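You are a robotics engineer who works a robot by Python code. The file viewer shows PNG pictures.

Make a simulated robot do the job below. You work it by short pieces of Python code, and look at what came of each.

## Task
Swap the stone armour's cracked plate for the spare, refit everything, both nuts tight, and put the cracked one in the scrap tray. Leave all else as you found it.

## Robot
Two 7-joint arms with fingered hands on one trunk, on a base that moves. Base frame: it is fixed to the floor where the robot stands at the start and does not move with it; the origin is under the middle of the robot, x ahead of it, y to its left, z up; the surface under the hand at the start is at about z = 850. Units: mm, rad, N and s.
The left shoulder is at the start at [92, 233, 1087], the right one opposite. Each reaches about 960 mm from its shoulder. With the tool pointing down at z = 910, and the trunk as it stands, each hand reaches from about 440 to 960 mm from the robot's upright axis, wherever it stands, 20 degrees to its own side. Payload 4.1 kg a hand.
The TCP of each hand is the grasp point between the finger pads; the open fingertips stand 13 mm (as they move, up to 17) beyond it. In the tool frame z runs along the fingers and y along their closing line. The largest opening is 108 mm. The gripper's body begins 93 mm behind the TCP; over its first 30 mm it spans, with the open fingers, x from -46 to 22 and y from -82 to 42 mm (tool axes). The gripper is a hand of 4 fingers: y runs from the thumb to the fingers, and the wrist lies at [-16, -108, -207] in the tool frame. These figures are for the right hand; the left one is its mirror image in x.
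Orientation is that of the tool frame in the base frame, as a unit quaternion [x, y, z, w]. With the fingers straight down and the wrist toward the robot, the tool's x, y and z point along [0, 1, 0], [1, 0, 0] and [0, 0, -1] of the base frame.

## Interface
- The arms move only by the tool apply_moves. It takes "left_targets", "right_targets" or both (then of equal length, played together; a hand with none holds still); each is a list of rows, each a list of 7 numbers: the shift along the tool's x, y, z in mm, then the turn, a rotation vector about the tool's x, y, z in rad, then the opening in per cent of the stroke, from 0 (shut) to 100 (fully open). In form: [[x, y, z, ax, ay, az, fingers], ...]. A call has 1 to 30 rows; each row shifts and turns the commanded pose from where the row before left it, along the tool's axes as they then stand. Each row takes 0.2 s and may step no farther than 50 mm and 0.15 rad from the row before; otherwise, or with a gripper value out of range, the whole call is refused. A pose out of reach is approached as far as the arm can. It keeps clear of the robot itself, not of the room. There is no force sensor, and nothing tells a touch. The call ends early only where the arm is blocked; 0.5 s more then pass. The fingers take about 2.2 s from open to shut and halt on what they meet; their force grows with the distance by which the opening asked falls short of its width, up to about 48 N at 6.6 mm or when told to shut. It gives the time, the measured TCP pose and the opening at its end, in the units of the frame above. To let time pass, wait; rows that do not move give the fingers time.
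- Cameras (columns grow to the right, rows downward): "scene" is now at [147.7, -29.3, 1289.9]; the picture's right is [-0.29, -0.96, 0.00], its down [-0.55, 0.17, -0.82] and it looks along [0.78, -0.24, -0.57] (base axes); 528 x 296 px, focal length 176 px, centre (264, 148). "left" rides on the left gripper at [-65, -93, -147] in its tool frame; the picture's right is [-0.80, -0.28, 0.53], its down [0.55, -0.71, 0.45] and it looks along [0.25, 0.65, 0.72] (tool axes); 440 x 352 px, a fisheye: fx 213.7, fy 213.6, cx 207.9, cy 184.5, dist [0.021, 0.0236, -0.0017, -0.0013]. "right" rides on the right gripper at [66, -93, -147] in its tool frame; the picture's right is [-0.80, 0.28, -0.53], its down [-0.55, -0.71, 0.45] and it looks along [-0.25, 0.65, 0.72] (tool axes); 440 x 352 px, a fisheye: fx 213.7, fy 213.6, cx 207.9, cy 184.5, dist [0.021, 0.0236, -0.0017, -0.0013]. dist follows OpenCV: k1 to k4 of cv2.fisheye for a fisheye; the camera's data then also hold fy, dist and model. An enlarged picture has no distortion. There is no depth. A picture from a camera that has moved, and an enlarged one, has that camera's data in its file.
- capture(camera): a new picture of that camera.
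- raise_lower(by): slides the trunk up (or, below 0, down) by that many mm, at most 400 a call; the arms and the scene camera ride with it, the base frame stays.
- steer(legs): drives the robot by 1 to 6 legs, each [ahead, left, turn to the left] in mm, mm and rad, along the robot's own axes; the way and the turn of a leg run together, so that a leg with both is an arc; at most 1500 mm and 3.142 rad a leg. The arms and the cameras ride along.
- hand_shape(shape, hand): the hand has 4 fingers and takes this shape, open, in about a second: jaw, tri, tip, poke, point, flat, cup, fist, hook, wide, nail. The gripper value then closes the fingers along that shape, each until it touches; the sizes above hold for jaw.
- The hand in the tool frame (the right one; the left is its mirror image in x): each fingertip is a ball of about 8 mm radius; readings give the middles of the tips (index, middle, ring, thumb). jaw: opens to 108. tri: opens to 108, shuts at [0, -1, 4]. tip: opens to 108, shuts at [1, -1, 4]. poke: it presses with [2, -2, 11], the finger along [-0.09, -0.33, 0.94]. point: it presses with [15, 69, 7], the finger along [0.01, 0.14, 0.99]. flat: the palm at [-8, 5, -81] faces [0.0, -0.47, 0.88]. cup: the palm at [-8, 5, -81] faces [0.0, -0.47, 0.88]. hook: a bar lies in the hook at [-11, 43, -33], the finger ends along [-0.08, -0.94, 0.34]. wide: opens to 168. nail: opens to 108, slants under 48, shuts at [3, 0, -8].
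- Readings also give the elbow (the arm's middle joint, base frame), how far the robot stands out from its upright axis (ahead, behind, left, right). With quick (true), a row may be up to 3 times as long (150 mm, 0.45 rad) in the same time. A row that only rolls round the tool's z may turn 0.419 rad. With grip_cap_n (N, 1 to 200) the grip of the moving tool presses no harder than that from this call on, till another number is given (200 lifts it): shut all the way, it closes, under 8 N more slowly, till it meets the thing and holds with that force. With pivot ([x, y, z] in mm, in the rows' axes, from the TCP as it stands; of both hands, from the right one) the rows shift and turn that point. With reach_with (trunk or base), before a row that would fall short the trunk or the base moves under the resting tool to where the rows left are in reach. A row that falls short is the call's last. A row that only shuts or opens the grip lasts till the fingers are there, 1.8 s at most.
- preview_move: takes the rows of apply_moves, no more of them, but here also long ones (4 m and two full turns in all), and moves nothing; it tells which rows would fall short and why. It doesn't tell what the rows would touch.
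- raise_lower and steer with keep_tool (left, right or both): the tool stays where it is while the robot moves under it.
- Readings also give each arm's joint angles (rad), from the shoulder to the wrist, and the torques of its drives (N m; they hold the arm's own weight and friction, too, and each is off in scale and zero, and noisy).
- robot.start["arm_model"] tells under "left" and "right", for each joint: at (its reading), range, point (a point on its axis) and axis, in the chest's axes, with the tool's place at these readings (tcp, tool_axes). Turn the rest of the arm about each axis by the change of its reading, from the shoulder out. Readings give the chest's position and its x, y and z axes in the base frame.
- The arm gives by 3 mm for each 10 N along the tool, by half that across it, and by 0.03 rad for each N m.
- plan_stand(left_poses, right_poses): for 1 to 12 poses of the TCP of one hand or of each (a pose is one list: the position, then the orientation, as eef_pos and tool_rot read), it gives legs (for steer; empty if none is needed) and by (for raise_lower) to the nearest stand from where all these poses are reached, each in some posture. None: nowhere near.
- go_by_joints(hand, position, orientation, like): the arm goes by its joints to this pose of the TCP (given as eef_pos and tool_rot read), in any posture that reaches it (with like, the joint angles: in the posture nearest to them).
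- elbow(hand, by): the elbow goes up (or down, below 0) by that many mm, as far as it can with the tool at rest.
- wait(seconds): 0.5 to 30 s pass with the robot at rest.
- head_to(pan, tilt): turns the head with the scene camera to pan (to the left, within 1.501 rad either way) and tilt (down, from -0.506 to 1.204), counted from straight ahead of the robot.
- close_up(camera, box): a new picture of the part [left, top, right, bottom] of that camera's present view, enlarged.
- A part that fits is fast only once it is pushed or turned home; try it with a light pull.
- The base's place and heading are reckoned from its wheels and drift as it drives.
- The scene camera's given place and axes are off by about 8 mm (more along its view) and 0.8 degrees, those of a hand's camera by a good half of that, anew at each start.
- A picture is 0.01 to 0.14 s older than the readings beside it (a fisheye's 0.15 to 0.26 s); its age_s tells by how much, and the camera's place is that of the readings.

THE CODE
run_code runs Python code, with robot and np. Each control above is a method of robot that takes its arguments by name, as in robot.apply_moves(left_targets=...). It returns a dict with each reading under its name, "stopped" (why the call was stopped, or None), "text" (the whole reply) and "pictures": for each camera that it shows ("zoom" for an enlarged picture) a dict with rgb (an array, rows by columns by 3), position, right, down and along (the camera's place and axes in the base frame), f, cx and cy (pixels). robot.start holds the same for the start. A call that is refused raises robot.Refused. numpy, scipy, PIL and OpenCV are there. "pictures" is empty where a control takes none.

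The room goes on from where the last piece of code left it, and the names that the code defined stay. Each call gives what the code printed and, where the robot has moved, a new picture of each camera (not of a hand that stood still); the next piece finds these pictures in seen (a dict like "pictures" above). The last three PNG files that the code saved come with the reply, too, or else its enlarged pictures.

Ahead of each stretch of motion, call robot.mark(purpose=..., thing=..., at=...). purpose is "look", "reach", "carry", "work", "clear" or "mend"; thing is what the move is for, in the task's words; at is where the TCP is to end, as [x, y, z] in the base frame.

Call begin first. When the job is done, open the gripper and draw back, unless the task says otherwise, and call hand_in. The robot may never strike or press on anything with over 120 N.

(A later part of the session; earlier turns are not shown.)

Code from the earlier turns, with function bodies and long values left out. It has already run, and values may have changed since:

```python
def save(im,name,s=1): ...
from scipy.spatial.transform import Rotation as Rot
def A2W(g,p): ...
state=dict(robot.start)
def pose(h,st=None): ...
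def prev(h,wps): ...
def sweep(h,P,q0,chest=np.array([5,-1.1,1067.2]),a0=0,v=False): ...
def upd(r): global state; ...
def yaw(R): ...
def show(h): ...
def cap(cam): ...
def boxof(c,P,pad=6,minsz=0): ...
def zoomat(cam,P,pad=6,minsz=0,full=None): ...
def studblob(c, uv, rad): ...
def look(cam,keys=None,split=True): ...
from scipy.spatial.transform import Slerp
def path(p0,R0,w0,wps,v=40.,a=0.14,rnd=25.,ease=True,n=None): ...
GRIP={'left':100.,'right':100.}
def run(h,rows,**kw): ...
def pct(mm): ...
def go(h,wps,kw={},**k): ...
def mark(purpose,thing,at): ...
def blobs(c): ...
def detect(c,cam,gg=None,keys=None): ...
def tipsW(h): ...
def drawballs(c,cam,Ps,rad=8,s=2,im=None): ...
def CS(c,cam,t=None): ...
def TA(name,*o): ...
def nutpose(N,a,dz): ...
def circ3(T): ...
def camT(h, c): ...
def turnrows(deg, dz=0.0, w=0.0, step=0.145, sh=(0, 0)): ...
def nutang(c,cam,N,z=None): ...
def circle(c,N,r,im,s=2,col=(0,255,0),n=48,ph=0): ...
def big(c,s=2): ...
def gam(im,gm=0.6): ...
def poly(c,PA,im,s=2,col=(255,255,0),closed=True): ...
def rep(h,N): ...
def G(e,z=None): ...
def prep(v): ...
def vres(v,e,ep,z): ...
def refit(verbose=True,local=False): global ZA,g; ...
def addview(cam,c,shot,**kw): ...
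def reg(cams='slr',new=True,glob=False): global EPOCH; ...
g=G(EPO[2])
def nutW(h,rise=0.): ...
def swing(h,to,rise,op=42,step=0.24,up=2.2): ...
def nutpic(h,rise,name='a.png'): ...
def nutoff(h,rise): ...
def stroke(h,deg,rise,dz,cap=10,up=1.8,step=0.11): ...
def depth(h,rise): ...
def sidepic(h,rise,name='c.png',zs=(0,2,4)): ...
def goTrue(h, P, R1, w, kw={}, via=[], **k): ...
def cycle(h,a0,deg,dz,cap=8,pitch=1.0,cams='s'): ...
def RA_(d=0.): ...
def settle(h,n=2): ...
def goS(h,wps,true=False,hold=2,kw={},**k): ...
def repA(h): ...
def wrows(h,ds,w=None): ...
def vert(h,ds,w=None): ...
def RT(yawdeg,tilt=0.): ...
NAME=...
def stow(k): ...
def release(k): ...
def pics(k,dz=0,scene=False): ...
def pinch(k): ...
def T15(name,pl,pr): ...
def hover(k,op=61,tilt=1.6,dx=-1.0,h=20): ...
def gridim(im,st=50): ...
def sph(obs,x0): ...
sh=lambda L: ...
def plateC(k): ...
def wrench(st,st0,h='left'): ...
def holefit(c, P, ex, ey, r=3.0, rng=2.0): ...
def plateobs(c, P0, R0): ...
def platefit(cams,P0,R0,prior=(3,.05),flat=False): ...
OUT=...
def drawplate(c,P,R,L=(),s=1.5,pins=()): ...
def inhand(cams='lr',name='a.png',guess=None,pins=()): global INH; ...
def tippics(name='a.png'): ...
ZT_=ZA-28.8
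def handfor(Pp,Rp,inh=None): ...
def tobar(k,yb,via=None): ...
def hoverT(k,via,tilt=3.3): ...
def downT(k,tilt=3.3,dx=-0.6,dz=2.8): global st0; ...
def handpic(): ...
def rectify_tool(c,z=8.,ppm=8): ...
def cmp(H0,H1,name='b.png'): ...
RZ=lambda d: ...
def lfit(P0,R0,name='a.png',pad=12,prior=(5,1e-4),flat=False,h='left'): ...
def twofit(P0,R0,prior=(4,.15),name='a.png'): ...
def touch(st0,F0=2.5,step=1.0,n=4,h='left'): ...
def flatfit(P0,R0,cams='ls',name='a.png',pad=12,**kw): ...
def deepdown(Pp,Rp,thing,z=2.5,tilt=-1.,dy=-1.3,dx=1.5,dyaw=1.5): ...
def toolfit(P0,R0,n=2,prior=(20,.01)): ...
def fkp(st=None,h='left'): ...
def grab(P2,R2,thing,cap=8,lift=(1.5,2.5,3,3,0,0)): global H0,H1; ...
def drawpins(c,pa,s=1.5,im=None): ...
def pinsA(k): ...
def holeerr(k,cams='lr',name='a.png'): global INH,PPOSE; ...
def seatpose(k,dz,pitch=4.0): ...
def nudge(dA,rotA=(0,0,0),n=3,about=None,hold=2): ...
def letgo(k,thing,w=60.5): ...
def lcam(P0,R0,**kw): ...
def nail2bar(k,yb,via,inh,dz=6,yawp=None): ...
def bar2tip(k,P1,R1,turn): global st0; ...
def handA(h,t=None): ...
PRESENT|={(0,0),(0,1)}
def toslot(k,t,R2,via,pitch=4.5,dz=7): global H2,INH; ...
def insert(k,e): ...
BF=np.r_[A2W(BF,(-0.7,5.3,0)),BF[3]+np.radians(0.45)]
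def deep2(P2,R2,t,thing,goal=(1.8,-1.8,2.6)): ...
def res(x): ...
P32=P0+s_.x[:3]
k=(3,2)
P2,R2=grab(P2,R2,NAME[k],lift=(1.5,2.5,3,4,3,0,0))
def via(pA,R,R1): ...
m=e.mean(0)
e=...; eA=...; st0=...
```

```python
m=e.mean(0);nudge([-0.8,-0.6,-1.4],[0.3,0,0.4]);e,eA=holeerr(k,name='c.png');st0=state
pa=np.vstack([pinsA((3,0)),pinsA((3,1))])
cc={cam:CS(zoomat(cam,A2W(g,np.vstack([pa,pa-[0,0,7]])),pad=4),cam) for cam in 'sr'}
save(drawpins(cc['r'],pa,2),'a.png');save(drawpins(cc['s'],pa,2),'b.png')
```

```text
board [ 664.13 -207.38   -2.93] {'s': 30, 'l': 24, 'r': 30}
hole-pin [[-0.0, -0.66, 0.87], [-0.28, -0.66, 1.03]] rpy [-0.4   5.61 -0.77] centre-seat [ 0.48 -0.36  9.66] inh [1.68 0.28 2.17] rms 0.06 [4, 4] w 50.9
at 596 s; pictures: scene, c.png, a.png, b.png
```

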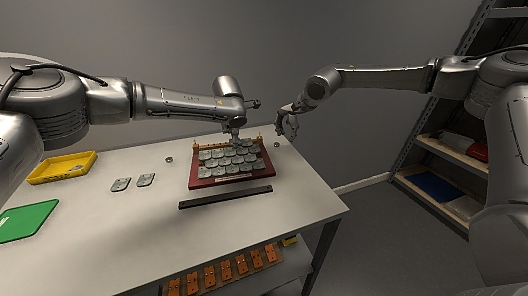

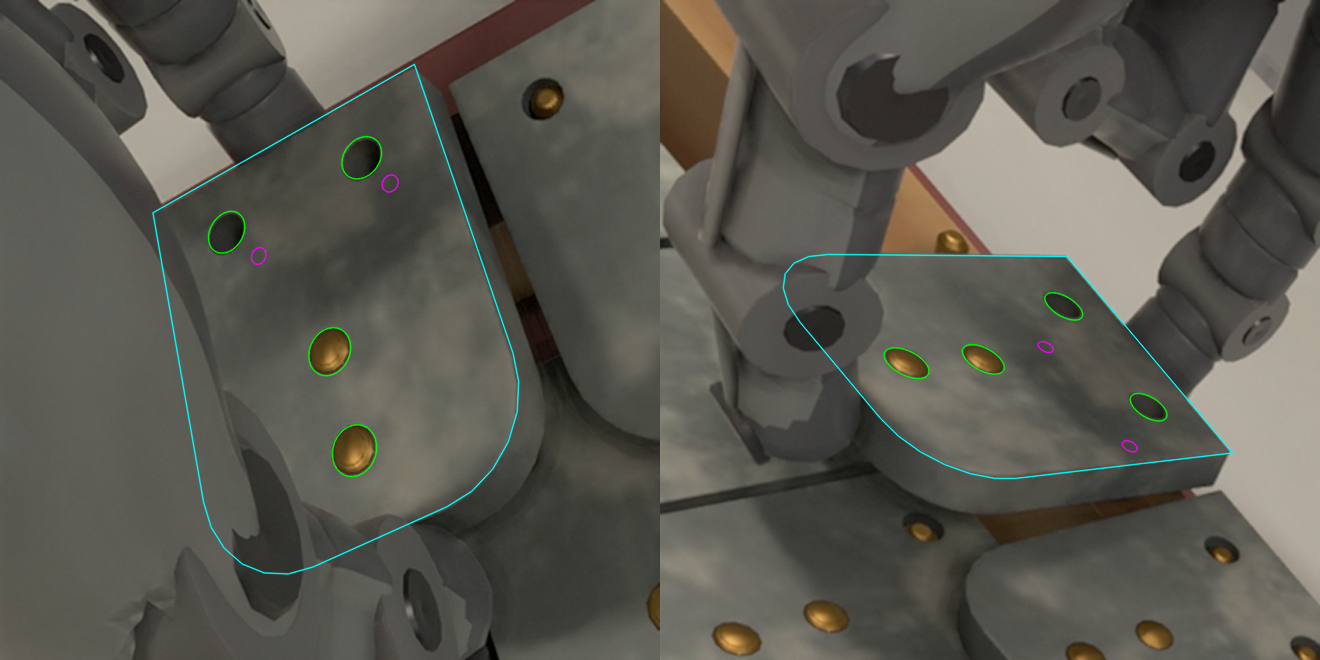

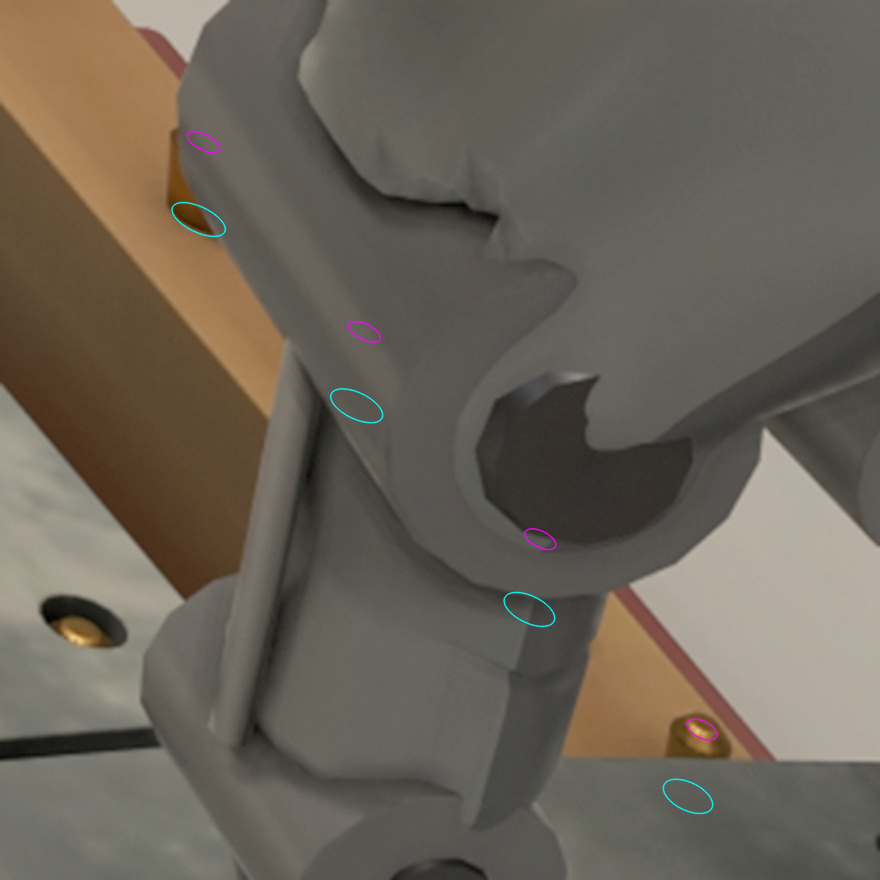

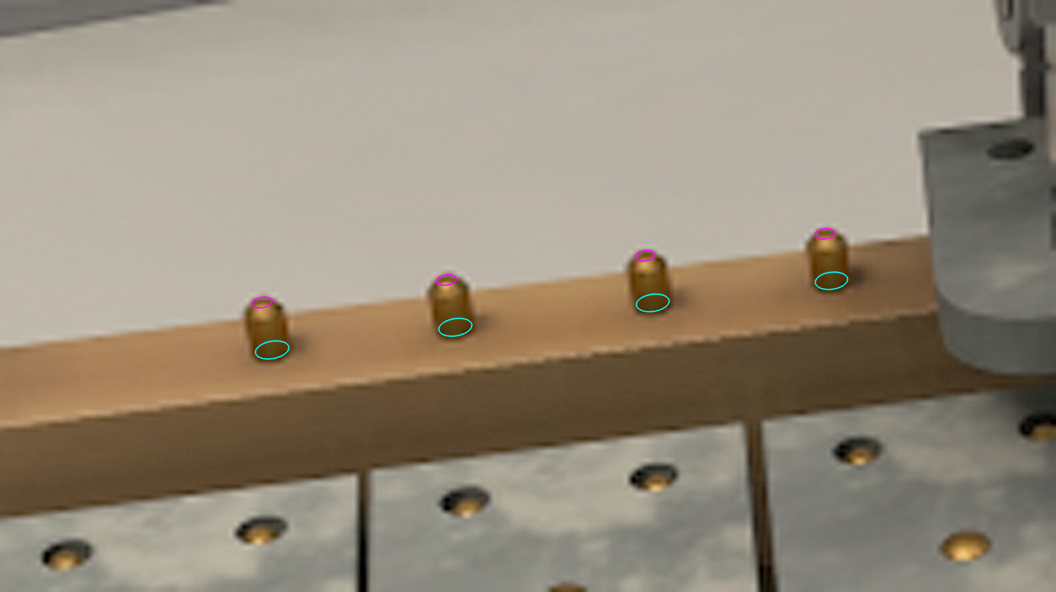

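```python
e2=e.copy();e2[:,0]+=0.35;e2[:,1]*=0.6
ok=insert(k,e2);print(ok)
```

```text
board [ 663.74 -207.82   -2.96] {'s': 30, 'l': 23, 'r': 30}
hole-pin [[-0.33, -0.04, -4.49], [-0.49, -0.03, -3.98]] rpy [-1.32  5.57 -0.55] centre-seat [0.21 0.32 4.46] inh [ 1.56 -0.93  1.81] rms 0.12 [4, 4] w 51.2
(0, array([-1.3,  0.4,  0.5]), 0.44)
board [ 663.84 -207.82   -2.95] {'s': 30, 'l': 22, 'r': 30}
centre-seat [-0.23  0.04 -0.12] rpy [0.54 0.3  0.31] rms 0.14 [4, 4] 63.6
True
at 599 s; pictures: scene, left, c.png, a.png
```

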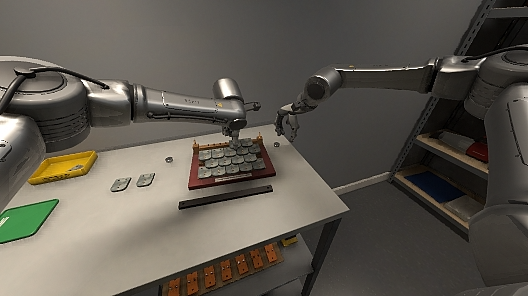

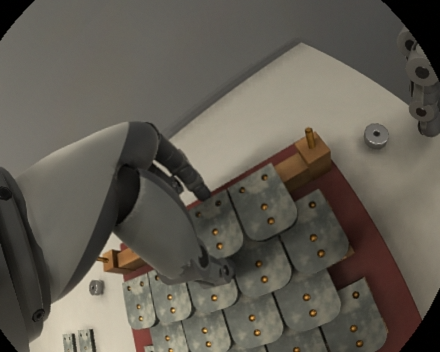

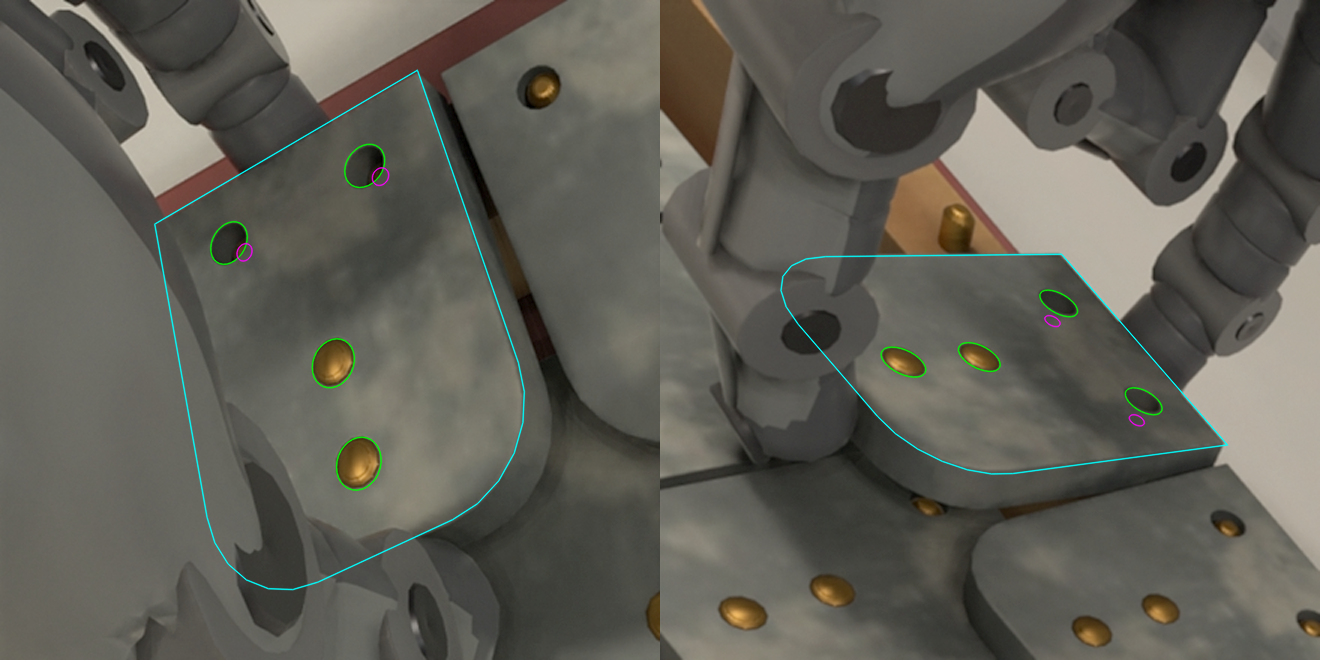

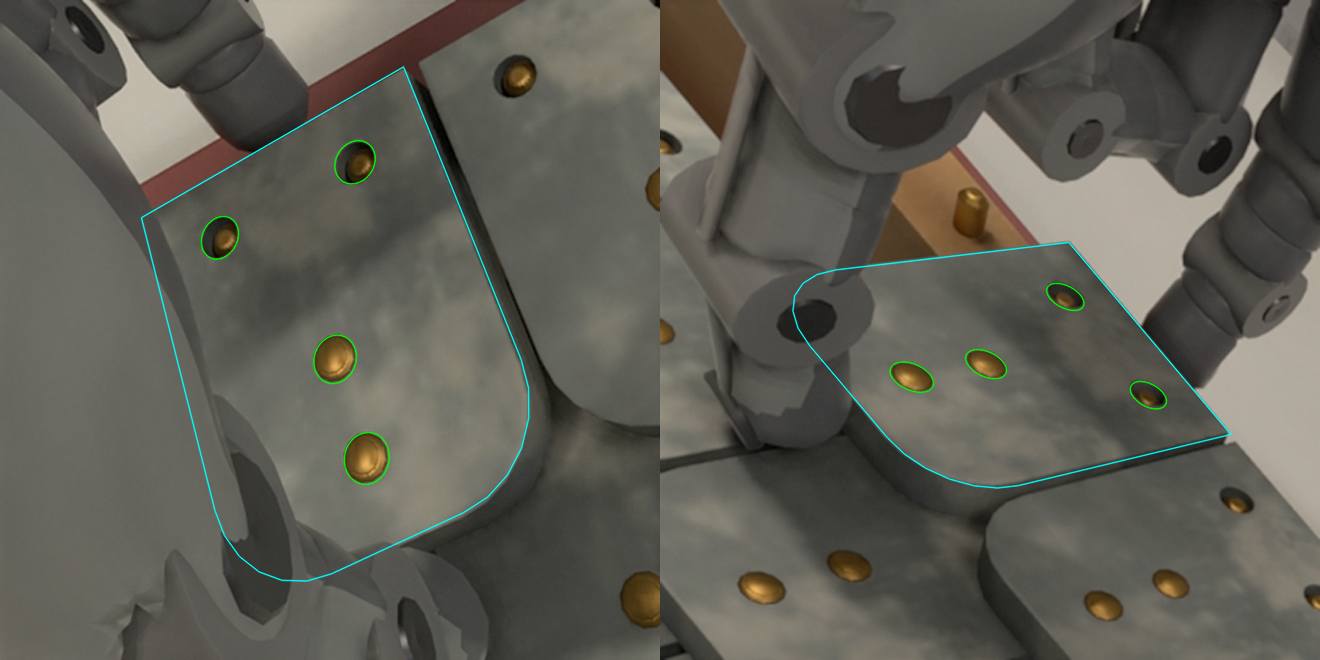

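```python
PRESENT.add((3,2));TP={}
for kk,P0 in (((3,0),(715,150,ZT_+8)),((3,1),(713,82,ZT_+8))):
    P0=np.array(P0,float);R0=Rot.from_euler('z',-3,degrees=True);c=CS(zoomat('s',P0+R0.apply(OUT),pad=10),'s')
    P1,R1,O,rms=platefit([c],P0,R0,flat=True);TP[kk]=(P1,R1);print(kk,P1,R1.as_euler('xyz',degrees=True),rms,len(O[0][1]))
def nailover(k,via):
    Pp,Rp=TP[k];Rn=RT(Rp.as_euler('xyz',degrees=True)[2]-90+2,-0.5);Pg=Pp-Rn.apply([0,-0.6,0]);mark('reach',NAME[k],Pg+[0,0,-3])
    p,R=pose('left');goS('left',[(p+[-1,0,26],R,pct(70))],v=14,hold=0)
    upd(robot.hand_shape(shape='nail',hand='left'));GRIP['left']=100
    goS('left',via+[(Pg+[0,-8,30],Rn,pct(54)),(Pg+[0,0,16],Rn,pct(49.5)),(Pg+[0,0,9.5],Rn,pct(49.5))],v=22,rnd=20,hold=3)
    reg('sr');P2,R2=flatfit(Pp,Rp,cams='l',pad=20);print(state['left_fingertips'],state['left_width']);t=toolfit(P2,R2)
    save(gam(big(zoomat('s',[P2],minsz=44),2),.7),'b.png');return P2,R2,t
if all(np.isfinite(TP[kk][0]).all() for kk in TP):
    r=prev('left',[(A2W(g,(70,110,72)),RT(-40,0)),(TP[(3,0)][0]+[0,0,30],RT(-94,0)),(TP[(3,0)][0]+[0,0,-3],RT(-94,0)),((620,60,866),RT(-94,0)),(A2W(BF,(0,77,4)),RT(-91,0))]);print(r['text'][:200])
    if 'every row' in r['text']:
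        k=(3,0);P2,R2,t=nailover(k,[(A2W(g,(75,105,72)),RT(-38,2),pct(75))])
```

```text
(3, 0) [713.27 153.69 856.57] [ 0.   -0.   -2.18] 0.1642643352604566 4
(3, 1) [713.87  80.89 856.57] [ 0.   -0.   -2.86] 0.1880638957872963 4
every row is in reach
left fingertips at the last pose, as now bent (base frame): [[568.0, -137.0, 860.0], [578.0, -96.0, 916.0], [596.0, -93.0, 925.0], [573.0, -60.0, 861.0]]
board [ 663.89 -207.49   -2.88] {'s': 32, 'r': 32}
plate [713.76 154.15 856.57] [ 0.   -0.   -4.67] A [ 31.62 363.68 -20.8 ] tool [ 1.04 -0.59 11.03] rms 0.34 [3]
[[-0.3, 31.6, -7.1], [9.7, -3.8, -51.1], [27.3, -7.6, -59.4], [1.6, -32.5, -7.5]] 49.6
toolfit [[2.5, 1.84, 15.17], [2.36, 1.54, 14.85]] 3
at 607 s; pictures: scene, left, a.png, b.png
```

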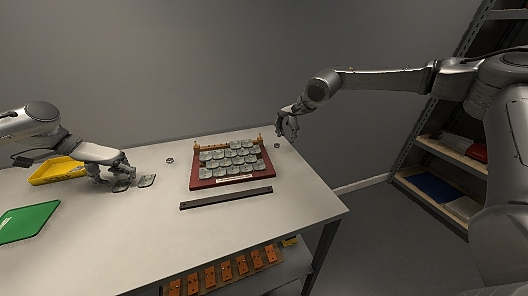

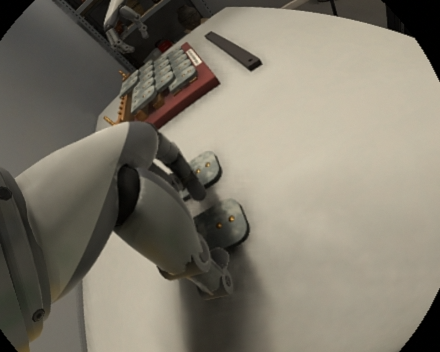

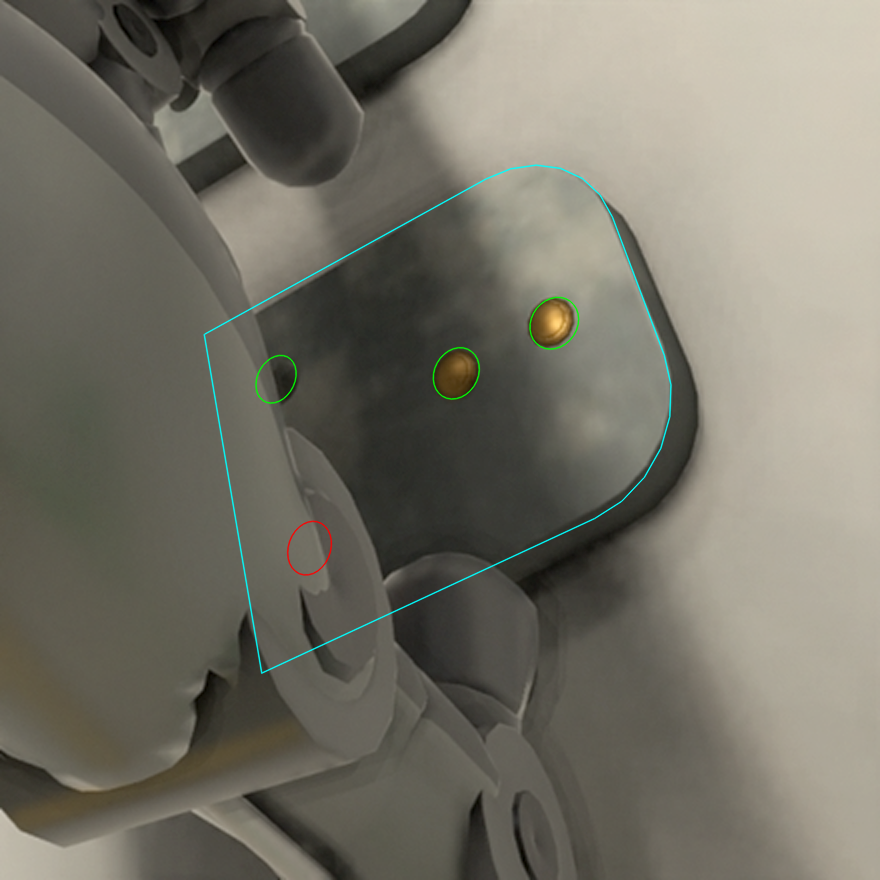

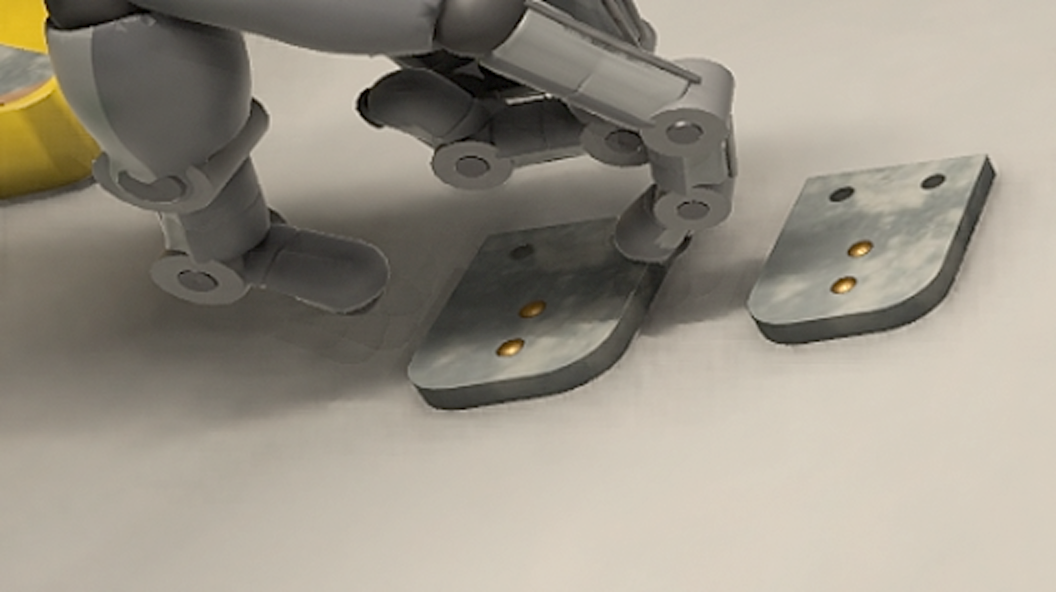

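```python
import inspect
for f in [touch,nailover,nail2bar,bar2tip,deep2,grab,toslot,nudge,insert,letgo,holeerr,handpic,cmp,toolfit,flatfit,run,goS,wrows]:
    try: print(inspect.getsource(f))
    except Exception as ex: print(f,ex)
```

```text
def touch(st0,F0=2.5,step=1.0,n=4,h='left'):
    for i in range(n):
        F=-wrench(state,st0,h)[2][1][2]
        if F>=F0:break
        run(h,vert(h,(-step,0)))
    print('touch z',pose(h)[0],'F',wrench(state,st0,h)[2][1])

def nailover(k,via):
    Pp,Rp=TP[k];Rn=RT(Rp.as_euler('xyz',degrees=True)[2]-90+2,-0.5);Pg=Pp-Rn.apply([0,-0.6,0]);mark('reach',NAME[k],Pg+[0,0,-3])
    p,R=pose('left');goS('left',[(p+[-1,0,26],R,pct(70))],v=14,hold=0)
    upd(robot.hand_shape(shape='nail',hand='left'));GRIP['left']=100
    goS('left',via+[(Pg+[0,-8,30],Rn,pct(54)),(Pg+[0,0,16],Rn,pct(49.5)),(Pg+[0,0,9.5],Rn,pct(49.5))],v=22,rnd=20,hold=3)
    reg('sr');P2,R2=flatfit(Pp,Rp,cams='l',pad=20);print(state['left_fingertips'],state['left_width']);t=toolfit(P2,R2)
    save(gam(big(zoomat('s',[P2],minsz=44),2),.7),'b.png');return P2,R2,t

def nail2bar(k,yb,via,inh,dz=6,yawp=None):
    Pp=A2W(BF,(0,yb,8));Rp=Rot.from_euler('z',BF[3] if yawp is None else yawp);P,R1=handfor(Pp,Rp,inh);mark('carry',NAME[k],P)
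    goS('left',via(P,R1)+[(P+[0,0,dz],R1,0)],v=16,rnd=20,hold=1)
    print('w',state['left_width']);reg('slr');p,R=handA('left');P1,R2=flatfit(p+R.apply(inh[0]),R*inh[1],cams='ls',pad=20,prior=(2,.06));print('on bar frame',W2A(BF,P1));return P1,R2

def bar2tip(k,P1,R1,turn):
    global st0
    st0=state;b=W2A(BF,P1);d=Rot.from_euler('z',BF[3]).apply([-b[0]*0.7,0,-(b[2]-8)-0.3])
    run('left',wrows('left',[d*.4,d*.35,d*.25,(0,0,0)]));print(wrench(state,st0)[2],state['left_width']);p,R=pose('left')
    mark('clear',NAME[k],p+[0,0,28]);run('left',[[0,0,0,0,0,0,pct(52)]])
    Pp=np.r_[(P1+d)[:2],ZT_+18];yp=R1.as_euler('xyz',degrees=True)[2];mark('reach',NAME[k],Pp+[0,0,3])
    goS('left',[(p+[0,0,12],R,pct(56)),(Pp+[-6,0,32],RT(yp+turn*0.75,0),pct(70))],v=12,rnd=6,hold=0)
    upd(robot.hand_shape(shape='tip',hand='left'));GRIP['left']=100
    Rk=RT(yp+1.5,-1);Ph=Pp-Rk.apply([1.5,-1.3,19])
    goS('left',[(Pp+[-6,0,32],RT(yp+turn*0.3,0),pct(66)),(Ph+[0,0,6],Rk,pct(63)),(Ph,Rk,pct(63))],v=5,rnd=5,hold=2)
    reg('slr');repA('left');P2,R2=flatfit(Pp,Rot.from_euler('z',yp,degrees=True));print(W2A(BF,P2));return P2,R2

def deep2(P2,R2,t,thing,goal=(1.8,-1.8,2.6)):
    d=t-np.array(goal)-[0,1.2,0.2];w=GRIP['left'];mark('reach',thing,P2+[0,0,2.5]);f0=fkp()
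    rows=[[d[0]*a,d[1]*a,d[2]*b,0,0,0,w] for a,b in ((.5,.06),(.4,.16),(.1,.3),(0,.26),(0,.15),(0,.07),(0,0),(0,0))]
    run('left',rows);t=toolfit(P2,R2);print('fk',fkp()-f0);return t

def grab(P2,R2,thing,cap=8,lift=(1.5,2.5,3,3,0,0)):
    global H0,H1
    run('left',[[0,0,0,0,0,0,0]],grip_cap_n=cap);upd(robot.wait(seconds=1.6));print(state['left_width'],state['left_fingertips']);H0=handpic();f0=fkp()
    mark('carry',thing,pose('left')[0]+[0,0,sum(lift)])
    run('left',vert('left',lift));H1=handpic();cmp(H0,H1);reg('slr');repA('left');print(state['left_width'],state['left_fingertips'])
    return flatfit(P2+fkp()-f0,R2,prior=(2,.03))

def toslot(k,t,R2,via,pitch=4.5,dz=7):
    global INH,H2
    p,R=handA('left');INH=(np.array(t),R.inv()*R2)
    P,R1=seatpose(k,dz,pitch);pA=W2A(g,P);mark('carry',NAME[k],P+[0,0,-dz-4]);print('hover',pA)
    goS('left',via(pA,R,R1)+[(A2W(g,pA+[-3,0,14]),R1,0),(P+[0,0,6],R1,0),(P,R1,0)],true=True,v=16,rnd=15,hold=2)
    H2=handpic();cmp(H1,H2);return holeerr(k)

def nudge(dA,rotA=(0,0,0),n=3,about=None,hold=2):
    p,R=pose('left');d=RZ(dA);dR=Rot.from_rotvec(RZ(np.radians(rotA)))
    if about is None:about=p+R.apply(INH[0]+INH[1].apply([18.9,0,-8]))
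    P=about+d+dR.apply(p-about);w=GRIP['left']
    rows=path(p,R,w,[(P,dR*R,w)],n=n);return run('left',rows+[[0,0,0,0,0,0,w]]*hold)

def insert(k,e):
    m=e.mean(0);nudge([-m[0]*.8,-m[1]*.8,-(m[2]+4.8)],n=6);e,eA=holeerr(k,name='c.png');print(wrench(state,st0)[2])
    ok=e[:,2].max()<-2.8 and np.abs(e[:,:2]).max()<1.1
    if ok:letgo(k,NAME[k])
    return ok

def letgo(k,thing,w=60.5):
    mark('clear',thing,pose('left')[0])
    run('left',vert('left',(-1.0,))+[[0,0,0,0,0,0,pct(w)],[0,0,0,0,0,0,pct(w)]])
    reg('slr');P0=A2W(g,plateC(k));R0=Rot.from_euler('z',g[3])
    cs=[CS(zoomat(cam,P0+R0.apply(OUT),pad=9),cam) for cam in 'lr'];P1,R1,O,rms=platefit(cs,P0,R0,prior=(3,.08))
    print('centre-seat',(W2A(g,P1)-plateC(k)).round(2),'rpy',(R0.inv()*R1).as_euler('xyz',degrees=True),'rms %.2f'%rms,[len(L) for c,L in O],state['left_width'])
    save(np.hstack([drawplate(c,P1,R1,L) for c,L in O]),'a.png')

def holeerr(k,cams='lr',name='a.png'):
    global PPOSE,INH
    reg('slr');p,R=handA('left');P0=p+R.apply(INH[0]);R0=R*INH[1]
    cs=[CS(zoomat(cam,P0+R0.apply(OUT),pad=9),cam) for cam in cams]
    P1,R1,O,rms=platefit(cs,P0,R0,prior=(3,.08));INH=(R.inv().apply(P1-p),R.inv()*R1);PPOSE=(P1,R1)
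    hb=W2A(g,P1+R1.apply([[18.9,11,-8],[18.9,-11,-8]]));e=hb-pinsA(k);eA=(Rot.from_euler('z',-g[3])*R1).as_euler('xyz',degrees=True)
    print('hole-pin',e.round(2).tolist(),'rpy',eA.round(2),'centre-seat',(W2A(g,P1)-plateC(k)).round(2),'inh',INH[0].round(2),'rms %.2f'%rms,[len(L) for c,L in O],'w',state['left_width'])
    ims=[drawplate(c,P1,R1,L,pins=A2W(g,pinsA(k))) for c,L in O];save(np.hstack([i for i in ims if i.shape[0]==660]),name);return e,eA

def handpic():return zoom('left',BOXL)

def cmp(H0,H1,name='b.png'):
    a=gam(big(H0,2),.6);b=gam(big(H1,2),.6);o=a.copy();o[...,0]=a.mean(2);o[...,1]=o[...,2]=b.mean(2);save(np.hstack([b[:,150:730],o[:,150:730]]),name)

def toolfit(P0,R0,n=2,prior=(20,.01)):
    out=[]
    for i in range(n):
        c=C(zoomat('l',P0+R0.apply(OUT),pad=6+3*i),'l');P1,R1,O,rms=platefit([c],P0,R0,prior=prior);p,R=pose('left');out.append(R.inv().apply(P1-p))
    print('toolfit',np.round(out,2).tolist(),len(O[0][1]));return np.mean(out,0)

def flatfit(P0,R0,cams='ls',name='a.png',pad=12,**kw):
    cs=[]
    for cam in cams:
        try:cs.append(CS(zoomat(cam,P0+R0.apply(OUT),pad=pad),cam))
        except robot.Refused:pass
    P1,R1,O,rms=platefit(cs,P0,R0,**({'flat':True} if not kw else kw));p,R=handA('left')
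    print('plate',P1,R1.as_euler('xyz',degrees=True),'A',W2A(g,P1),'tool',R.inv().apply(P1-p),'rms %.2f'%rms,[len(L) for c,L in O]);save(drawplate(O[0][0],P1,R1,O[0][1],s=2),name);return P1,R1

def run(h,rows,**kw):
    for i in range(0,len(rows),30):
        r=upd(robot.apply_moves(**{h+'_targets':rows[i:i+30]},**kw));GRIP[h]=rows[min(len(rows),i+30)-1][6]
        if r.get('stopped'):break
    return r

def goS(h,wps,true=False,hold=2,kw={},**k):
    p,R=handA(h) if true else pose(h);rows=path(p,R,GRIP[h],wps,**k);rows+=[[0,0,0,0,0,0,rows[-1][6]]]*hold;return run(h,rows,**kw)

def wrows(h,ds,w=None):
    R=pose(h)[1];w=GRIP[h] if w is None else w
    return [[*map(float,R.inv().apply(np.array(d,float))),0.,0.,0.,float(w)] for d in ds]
at 607 s; pictures: none, as the robot has not moved
```

```python
import linecache
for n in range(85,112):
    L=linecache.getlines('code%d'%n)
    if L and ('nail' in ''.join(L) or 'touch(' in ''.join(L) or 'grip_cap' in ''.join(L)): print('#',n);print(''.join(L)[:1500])
print(k,P2,R2.as_euler('xyz',degrees=True),pose('left')[0],state['left_fingertips'],state['left_width'])
save(big(cap('left')['rgb'],2),'a.png')
```

```text
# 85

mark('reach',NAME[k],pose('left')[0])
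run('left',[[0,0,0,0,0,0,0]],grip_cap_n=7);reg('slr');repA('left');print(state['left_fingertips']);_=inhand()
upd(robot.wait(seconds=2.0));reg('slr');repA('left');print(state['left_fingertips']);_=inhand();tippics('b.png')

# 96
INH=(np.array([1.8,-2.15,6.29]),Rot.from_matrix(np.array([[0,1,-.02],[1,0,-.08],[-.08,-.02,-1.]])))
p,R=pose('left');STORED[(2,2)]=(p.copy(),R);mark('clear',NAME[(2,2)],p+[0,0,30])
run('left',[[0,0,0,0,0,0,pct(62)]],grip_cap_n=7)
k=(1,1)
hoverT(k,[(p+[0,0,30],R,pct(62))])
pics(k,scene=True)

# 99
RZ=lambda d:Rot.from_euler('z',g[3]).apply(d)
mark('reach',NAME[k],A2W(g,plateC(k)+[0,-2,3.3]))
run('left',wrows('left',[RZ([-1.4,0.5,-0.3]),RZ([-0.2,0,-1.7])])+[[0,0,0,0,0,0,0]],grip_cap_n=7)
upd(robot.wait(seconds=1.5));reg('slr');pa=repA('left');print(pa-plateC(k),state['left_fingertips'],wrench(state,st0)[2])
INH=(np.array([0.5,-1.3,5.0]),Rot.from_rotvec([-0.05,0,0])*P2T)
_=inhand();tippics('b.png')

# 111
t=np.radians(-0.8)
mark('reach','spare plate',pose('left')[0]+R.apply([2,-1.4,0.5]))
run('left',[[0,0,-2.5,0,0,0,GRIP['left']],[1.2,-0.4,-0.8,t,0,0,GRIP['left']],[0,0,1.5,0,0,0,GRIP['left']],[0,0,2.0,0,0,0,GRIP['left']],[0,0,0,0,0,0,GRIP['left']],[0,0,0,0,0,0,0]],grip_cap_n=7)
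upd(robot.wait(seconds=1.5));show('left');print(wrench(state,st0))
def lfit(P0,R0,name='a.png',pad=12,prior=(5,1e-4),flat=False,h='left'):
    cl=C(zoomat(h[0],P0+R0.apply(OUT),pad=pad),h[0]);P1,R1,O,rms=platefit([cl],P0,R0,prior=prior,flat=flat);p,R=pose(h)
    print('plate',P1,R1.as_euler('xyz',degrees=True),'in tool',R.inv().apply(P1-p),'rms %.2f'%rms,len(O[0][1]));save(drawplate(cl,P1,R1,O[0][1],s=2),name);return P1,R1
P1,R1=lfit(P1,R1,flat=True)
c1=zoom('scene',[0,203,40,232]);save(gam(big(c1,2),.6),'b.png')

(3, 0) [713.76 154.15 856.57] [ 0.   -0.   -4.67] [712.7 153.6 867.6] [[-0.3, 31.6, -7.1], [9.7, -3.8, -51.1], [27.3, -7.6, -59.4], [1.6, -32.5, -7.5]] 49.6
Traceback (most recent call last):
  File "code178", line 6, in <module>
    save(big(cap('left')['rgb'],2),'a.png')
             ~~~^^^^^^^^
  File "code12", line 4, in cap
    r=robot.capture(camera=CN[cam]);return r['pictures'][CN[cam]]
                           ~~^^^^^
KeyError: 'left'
at 607 s; pictures: none, as the robot has not moved
```

```python
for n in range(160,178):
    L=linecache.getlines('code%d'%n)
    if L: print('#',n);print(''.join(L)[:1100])
save(big(cap('l')['rgb'],2),'a.png')
```

```text
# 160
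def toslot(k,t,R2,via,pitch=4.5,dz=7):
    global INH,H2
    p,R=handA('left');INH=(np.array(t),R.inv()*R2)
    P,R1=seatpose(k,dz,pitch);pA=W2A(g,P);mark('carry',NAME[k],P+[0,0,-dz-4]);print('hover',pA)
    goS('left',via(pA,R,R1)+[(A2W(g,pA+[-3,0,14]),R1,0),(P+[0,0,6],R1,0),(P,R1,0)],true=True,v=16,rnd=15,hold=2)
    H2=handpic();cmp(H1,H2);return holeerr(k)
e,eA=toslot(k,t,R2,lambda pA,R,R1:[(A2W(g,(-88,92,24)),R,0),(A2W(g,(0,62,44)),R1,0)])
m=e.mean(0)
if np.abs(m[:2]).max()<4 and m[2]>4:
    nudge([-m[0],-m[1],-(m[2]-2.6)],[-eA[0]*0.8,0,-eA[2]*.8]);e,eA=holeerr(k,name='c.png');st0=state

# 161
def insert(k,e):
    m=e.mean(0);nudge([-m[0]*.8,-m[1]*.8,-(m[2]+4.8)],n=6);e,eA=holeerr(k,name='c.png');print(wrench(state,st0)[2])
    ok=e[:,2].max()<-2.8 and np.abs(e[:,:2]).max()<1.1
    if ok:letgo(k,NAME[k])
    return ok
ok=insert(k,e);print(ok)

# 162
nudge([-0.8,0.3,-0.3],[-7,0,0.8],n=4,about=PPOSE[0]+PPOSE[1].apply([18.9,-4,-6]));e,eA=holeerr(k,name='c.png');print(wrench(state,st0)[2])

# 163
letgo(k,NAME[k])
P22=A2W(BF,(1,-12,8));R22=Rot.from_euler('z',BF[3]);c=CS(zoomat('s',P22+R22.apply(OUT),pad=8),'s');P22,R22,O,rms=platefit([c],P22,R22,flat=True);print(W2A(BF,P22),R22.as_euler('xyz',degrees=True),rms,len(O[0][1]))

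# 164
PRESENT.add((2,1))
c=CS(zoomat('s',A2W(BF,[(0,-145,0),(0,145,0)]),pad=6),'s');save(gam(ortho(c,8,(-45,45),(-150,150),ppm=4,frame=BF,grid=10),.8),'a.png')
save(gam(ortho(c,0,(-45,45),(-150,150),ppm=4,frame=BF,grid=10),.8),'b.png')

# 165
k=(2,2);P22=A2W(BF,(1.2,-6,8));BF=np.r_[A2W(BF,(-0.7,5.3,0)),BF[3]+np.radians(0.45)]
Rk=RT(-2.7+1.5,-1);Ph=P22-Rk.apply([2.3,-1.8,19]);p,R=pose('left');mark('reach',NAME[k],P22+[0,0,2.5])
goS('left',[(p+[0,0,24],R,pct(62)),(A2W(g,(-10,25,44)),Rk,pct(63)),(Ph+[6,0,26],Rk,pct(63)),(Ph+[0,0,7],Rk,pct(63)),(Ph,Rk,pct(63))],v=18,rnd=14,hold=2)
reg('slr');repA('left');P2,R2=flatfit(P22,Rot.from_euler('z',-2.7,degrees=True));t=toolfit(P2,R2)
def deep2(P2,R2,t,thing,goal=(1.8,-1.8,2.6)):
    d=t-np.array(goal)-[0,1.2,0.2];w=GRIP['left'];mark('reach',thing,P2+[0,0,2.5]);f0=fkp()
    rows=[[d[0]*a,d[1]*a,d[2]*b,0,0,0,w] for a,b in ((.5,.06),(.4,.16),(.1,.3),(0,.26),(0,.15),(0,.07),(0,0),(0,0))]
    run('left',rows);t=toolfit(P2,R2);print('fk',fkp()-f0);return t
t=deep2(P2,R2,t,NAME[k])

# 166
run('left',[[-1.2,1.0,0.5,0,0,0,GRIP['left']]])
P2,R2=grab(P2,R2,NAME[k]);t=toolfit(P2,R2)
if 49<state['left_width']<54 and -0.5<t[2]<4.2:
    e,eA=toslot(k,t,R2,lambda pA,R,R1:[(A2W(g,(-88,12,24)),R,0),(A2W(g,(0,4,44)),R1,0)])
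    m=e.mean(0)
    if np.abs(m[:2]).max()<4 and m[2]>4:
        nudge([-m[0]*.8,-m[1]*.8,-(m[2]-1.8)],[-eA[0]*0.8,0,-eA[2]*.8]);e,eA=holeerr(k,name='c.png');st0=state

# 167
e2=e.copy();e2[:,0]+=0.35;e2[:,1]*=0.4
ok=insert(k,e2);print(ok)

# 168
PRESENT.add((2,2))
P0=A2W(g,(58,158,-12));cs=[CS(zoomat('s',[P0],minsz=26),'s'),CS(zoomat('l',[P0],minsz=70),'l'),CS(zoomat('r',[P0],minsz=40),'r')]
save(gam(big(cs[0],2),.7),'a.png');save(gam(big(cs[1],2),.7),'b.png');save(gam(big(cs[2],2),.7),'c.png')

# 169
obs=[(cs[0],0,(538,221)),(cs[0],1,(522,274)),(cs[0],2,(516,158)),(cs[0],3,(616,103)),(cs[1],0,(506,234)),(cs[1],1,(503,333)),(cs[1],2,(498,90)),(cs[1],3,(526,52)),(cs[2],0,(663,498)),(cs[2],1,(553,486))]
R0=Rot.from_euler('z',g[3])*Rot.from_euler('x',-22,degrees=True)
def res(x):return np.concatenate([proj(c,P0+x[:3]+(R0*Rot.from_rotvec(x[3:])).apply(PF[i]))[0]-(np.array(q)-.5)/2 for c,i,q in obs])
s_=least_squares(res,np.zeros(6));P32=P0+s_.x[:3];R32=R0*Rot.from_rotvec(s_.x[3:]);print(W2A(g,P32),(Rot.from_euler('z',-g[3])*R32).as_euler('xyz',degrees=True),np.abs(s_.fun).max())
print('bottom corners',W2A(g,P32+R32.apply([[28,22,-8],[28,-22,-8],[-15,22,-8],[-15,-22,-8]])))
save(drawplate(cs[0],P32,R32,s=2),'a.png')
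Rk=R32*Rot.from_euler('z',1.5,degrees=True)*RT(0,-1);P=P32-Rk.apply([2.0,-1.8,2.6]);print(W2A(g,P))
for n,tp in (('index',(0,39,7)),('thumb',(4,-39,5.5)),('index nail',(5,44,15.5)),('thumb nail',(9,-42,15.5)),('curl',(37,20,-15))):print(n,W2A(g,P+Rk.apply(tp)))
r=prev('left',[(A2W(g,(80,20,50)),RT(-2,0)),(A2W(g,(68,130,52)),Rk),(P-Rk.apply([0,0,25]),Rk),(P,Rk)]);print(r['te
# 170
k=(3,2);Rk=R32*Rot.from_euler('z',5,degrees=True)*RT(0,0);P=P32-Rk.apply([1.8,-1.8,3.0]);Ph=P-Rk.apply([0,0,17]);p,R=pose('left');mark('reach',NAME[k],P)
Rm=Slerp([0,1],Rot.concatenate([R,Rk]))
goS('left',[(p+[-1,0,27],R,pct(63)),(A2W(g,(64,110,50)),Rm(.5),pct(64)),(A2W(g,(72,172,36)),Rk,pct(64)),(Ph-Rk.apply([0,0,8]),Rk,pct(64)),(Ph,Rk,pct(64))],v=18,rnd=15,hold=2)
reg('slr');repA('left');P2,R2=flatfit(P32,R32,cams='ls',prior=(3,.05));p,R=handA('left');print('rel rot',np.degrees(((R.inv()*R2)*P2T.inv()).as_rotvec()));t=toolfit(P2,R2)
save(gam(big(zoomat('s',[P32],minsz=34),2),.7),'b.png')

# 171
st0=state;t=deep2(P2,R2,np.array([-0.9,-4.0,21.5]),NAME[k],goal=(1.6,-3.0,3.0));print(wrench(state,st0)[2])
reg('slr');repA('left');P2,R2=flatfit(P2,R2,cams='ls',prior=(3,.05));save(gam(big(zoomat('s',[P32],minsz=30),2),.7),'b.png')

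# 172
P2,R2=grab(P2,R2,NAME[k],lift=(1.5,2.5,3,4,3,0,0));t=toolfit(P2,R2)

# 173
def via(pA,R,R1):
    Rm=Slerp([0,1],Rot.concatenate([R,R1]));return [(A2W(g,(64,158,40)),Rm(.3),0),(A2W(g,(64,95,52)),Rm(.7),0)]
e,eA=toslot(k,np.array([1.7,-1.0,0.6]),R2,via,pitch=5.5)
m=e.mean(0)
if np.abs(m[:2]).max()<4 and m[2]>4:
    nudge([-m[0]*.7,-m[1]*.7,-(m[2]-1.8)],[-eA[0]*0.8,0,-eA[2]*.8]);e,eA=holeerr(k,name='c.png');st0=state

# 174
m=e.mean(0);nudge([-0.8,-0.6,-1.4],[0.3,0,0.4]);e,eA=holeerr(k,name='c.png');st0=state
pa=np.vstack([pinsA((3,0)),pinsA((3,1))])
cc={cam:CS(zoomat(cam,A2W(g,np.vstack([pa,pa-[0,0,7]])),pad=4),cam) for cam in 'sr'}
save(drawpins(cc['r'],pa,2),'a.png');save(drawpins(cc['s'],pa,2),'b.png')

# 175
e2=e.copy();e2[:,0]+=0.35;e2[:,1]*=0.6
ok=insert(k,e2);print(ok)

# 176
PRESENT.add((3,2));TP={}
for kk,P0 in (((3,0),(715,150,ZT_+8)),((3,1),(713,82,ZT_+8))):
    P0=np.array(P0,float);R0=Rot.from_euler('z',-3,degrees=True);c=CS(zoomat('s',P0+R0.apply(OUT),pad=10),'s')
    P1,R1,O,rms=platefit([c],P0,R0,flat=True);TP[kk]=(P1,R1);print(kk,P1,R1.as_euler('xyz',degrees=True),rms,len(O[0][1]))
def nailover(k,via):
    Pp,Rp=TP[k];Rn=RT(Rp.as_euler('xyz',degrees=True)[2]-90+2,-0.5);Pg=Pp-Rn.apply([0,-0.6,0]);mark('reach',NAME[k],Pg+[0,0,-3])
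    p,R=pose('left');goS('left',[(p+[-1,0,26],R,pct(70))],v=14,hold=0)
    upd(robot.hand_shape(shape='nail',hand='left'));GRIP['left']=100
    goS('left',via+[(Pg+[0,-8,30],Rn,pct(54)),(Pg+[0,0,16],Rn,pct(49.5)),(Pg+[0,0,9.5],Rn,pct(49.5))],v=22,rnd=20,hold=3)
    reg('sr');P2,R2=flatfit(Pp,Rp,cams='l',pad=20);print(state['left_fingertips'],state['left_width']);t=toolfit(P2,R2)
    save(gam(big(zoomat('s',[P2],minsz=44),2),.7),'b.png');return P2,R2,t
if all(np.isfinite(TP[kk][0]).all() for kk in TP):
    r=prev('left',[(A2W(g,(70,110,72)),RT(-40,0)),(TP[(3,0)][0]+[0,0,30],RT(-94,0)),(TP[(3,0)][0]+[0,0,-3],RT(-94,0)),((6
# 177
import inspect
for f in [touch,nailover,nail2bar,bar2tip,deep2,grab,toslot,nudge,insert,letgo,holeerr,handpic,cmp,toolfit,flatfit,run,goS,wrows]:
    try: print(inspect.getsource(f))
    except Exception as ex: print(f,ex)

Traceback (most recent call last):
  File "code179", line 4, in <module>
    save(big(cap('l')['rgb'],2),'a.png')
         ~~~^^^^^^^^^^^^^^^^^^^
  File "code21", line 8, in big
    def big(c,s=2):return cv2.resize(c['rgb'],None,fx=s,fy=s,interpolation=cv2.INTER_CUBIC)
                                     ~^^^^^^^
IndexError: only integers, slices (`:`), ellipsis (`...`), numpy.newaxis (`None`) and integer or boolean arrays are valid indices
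at 607 s; pictures: none, as the robot has not moved
```

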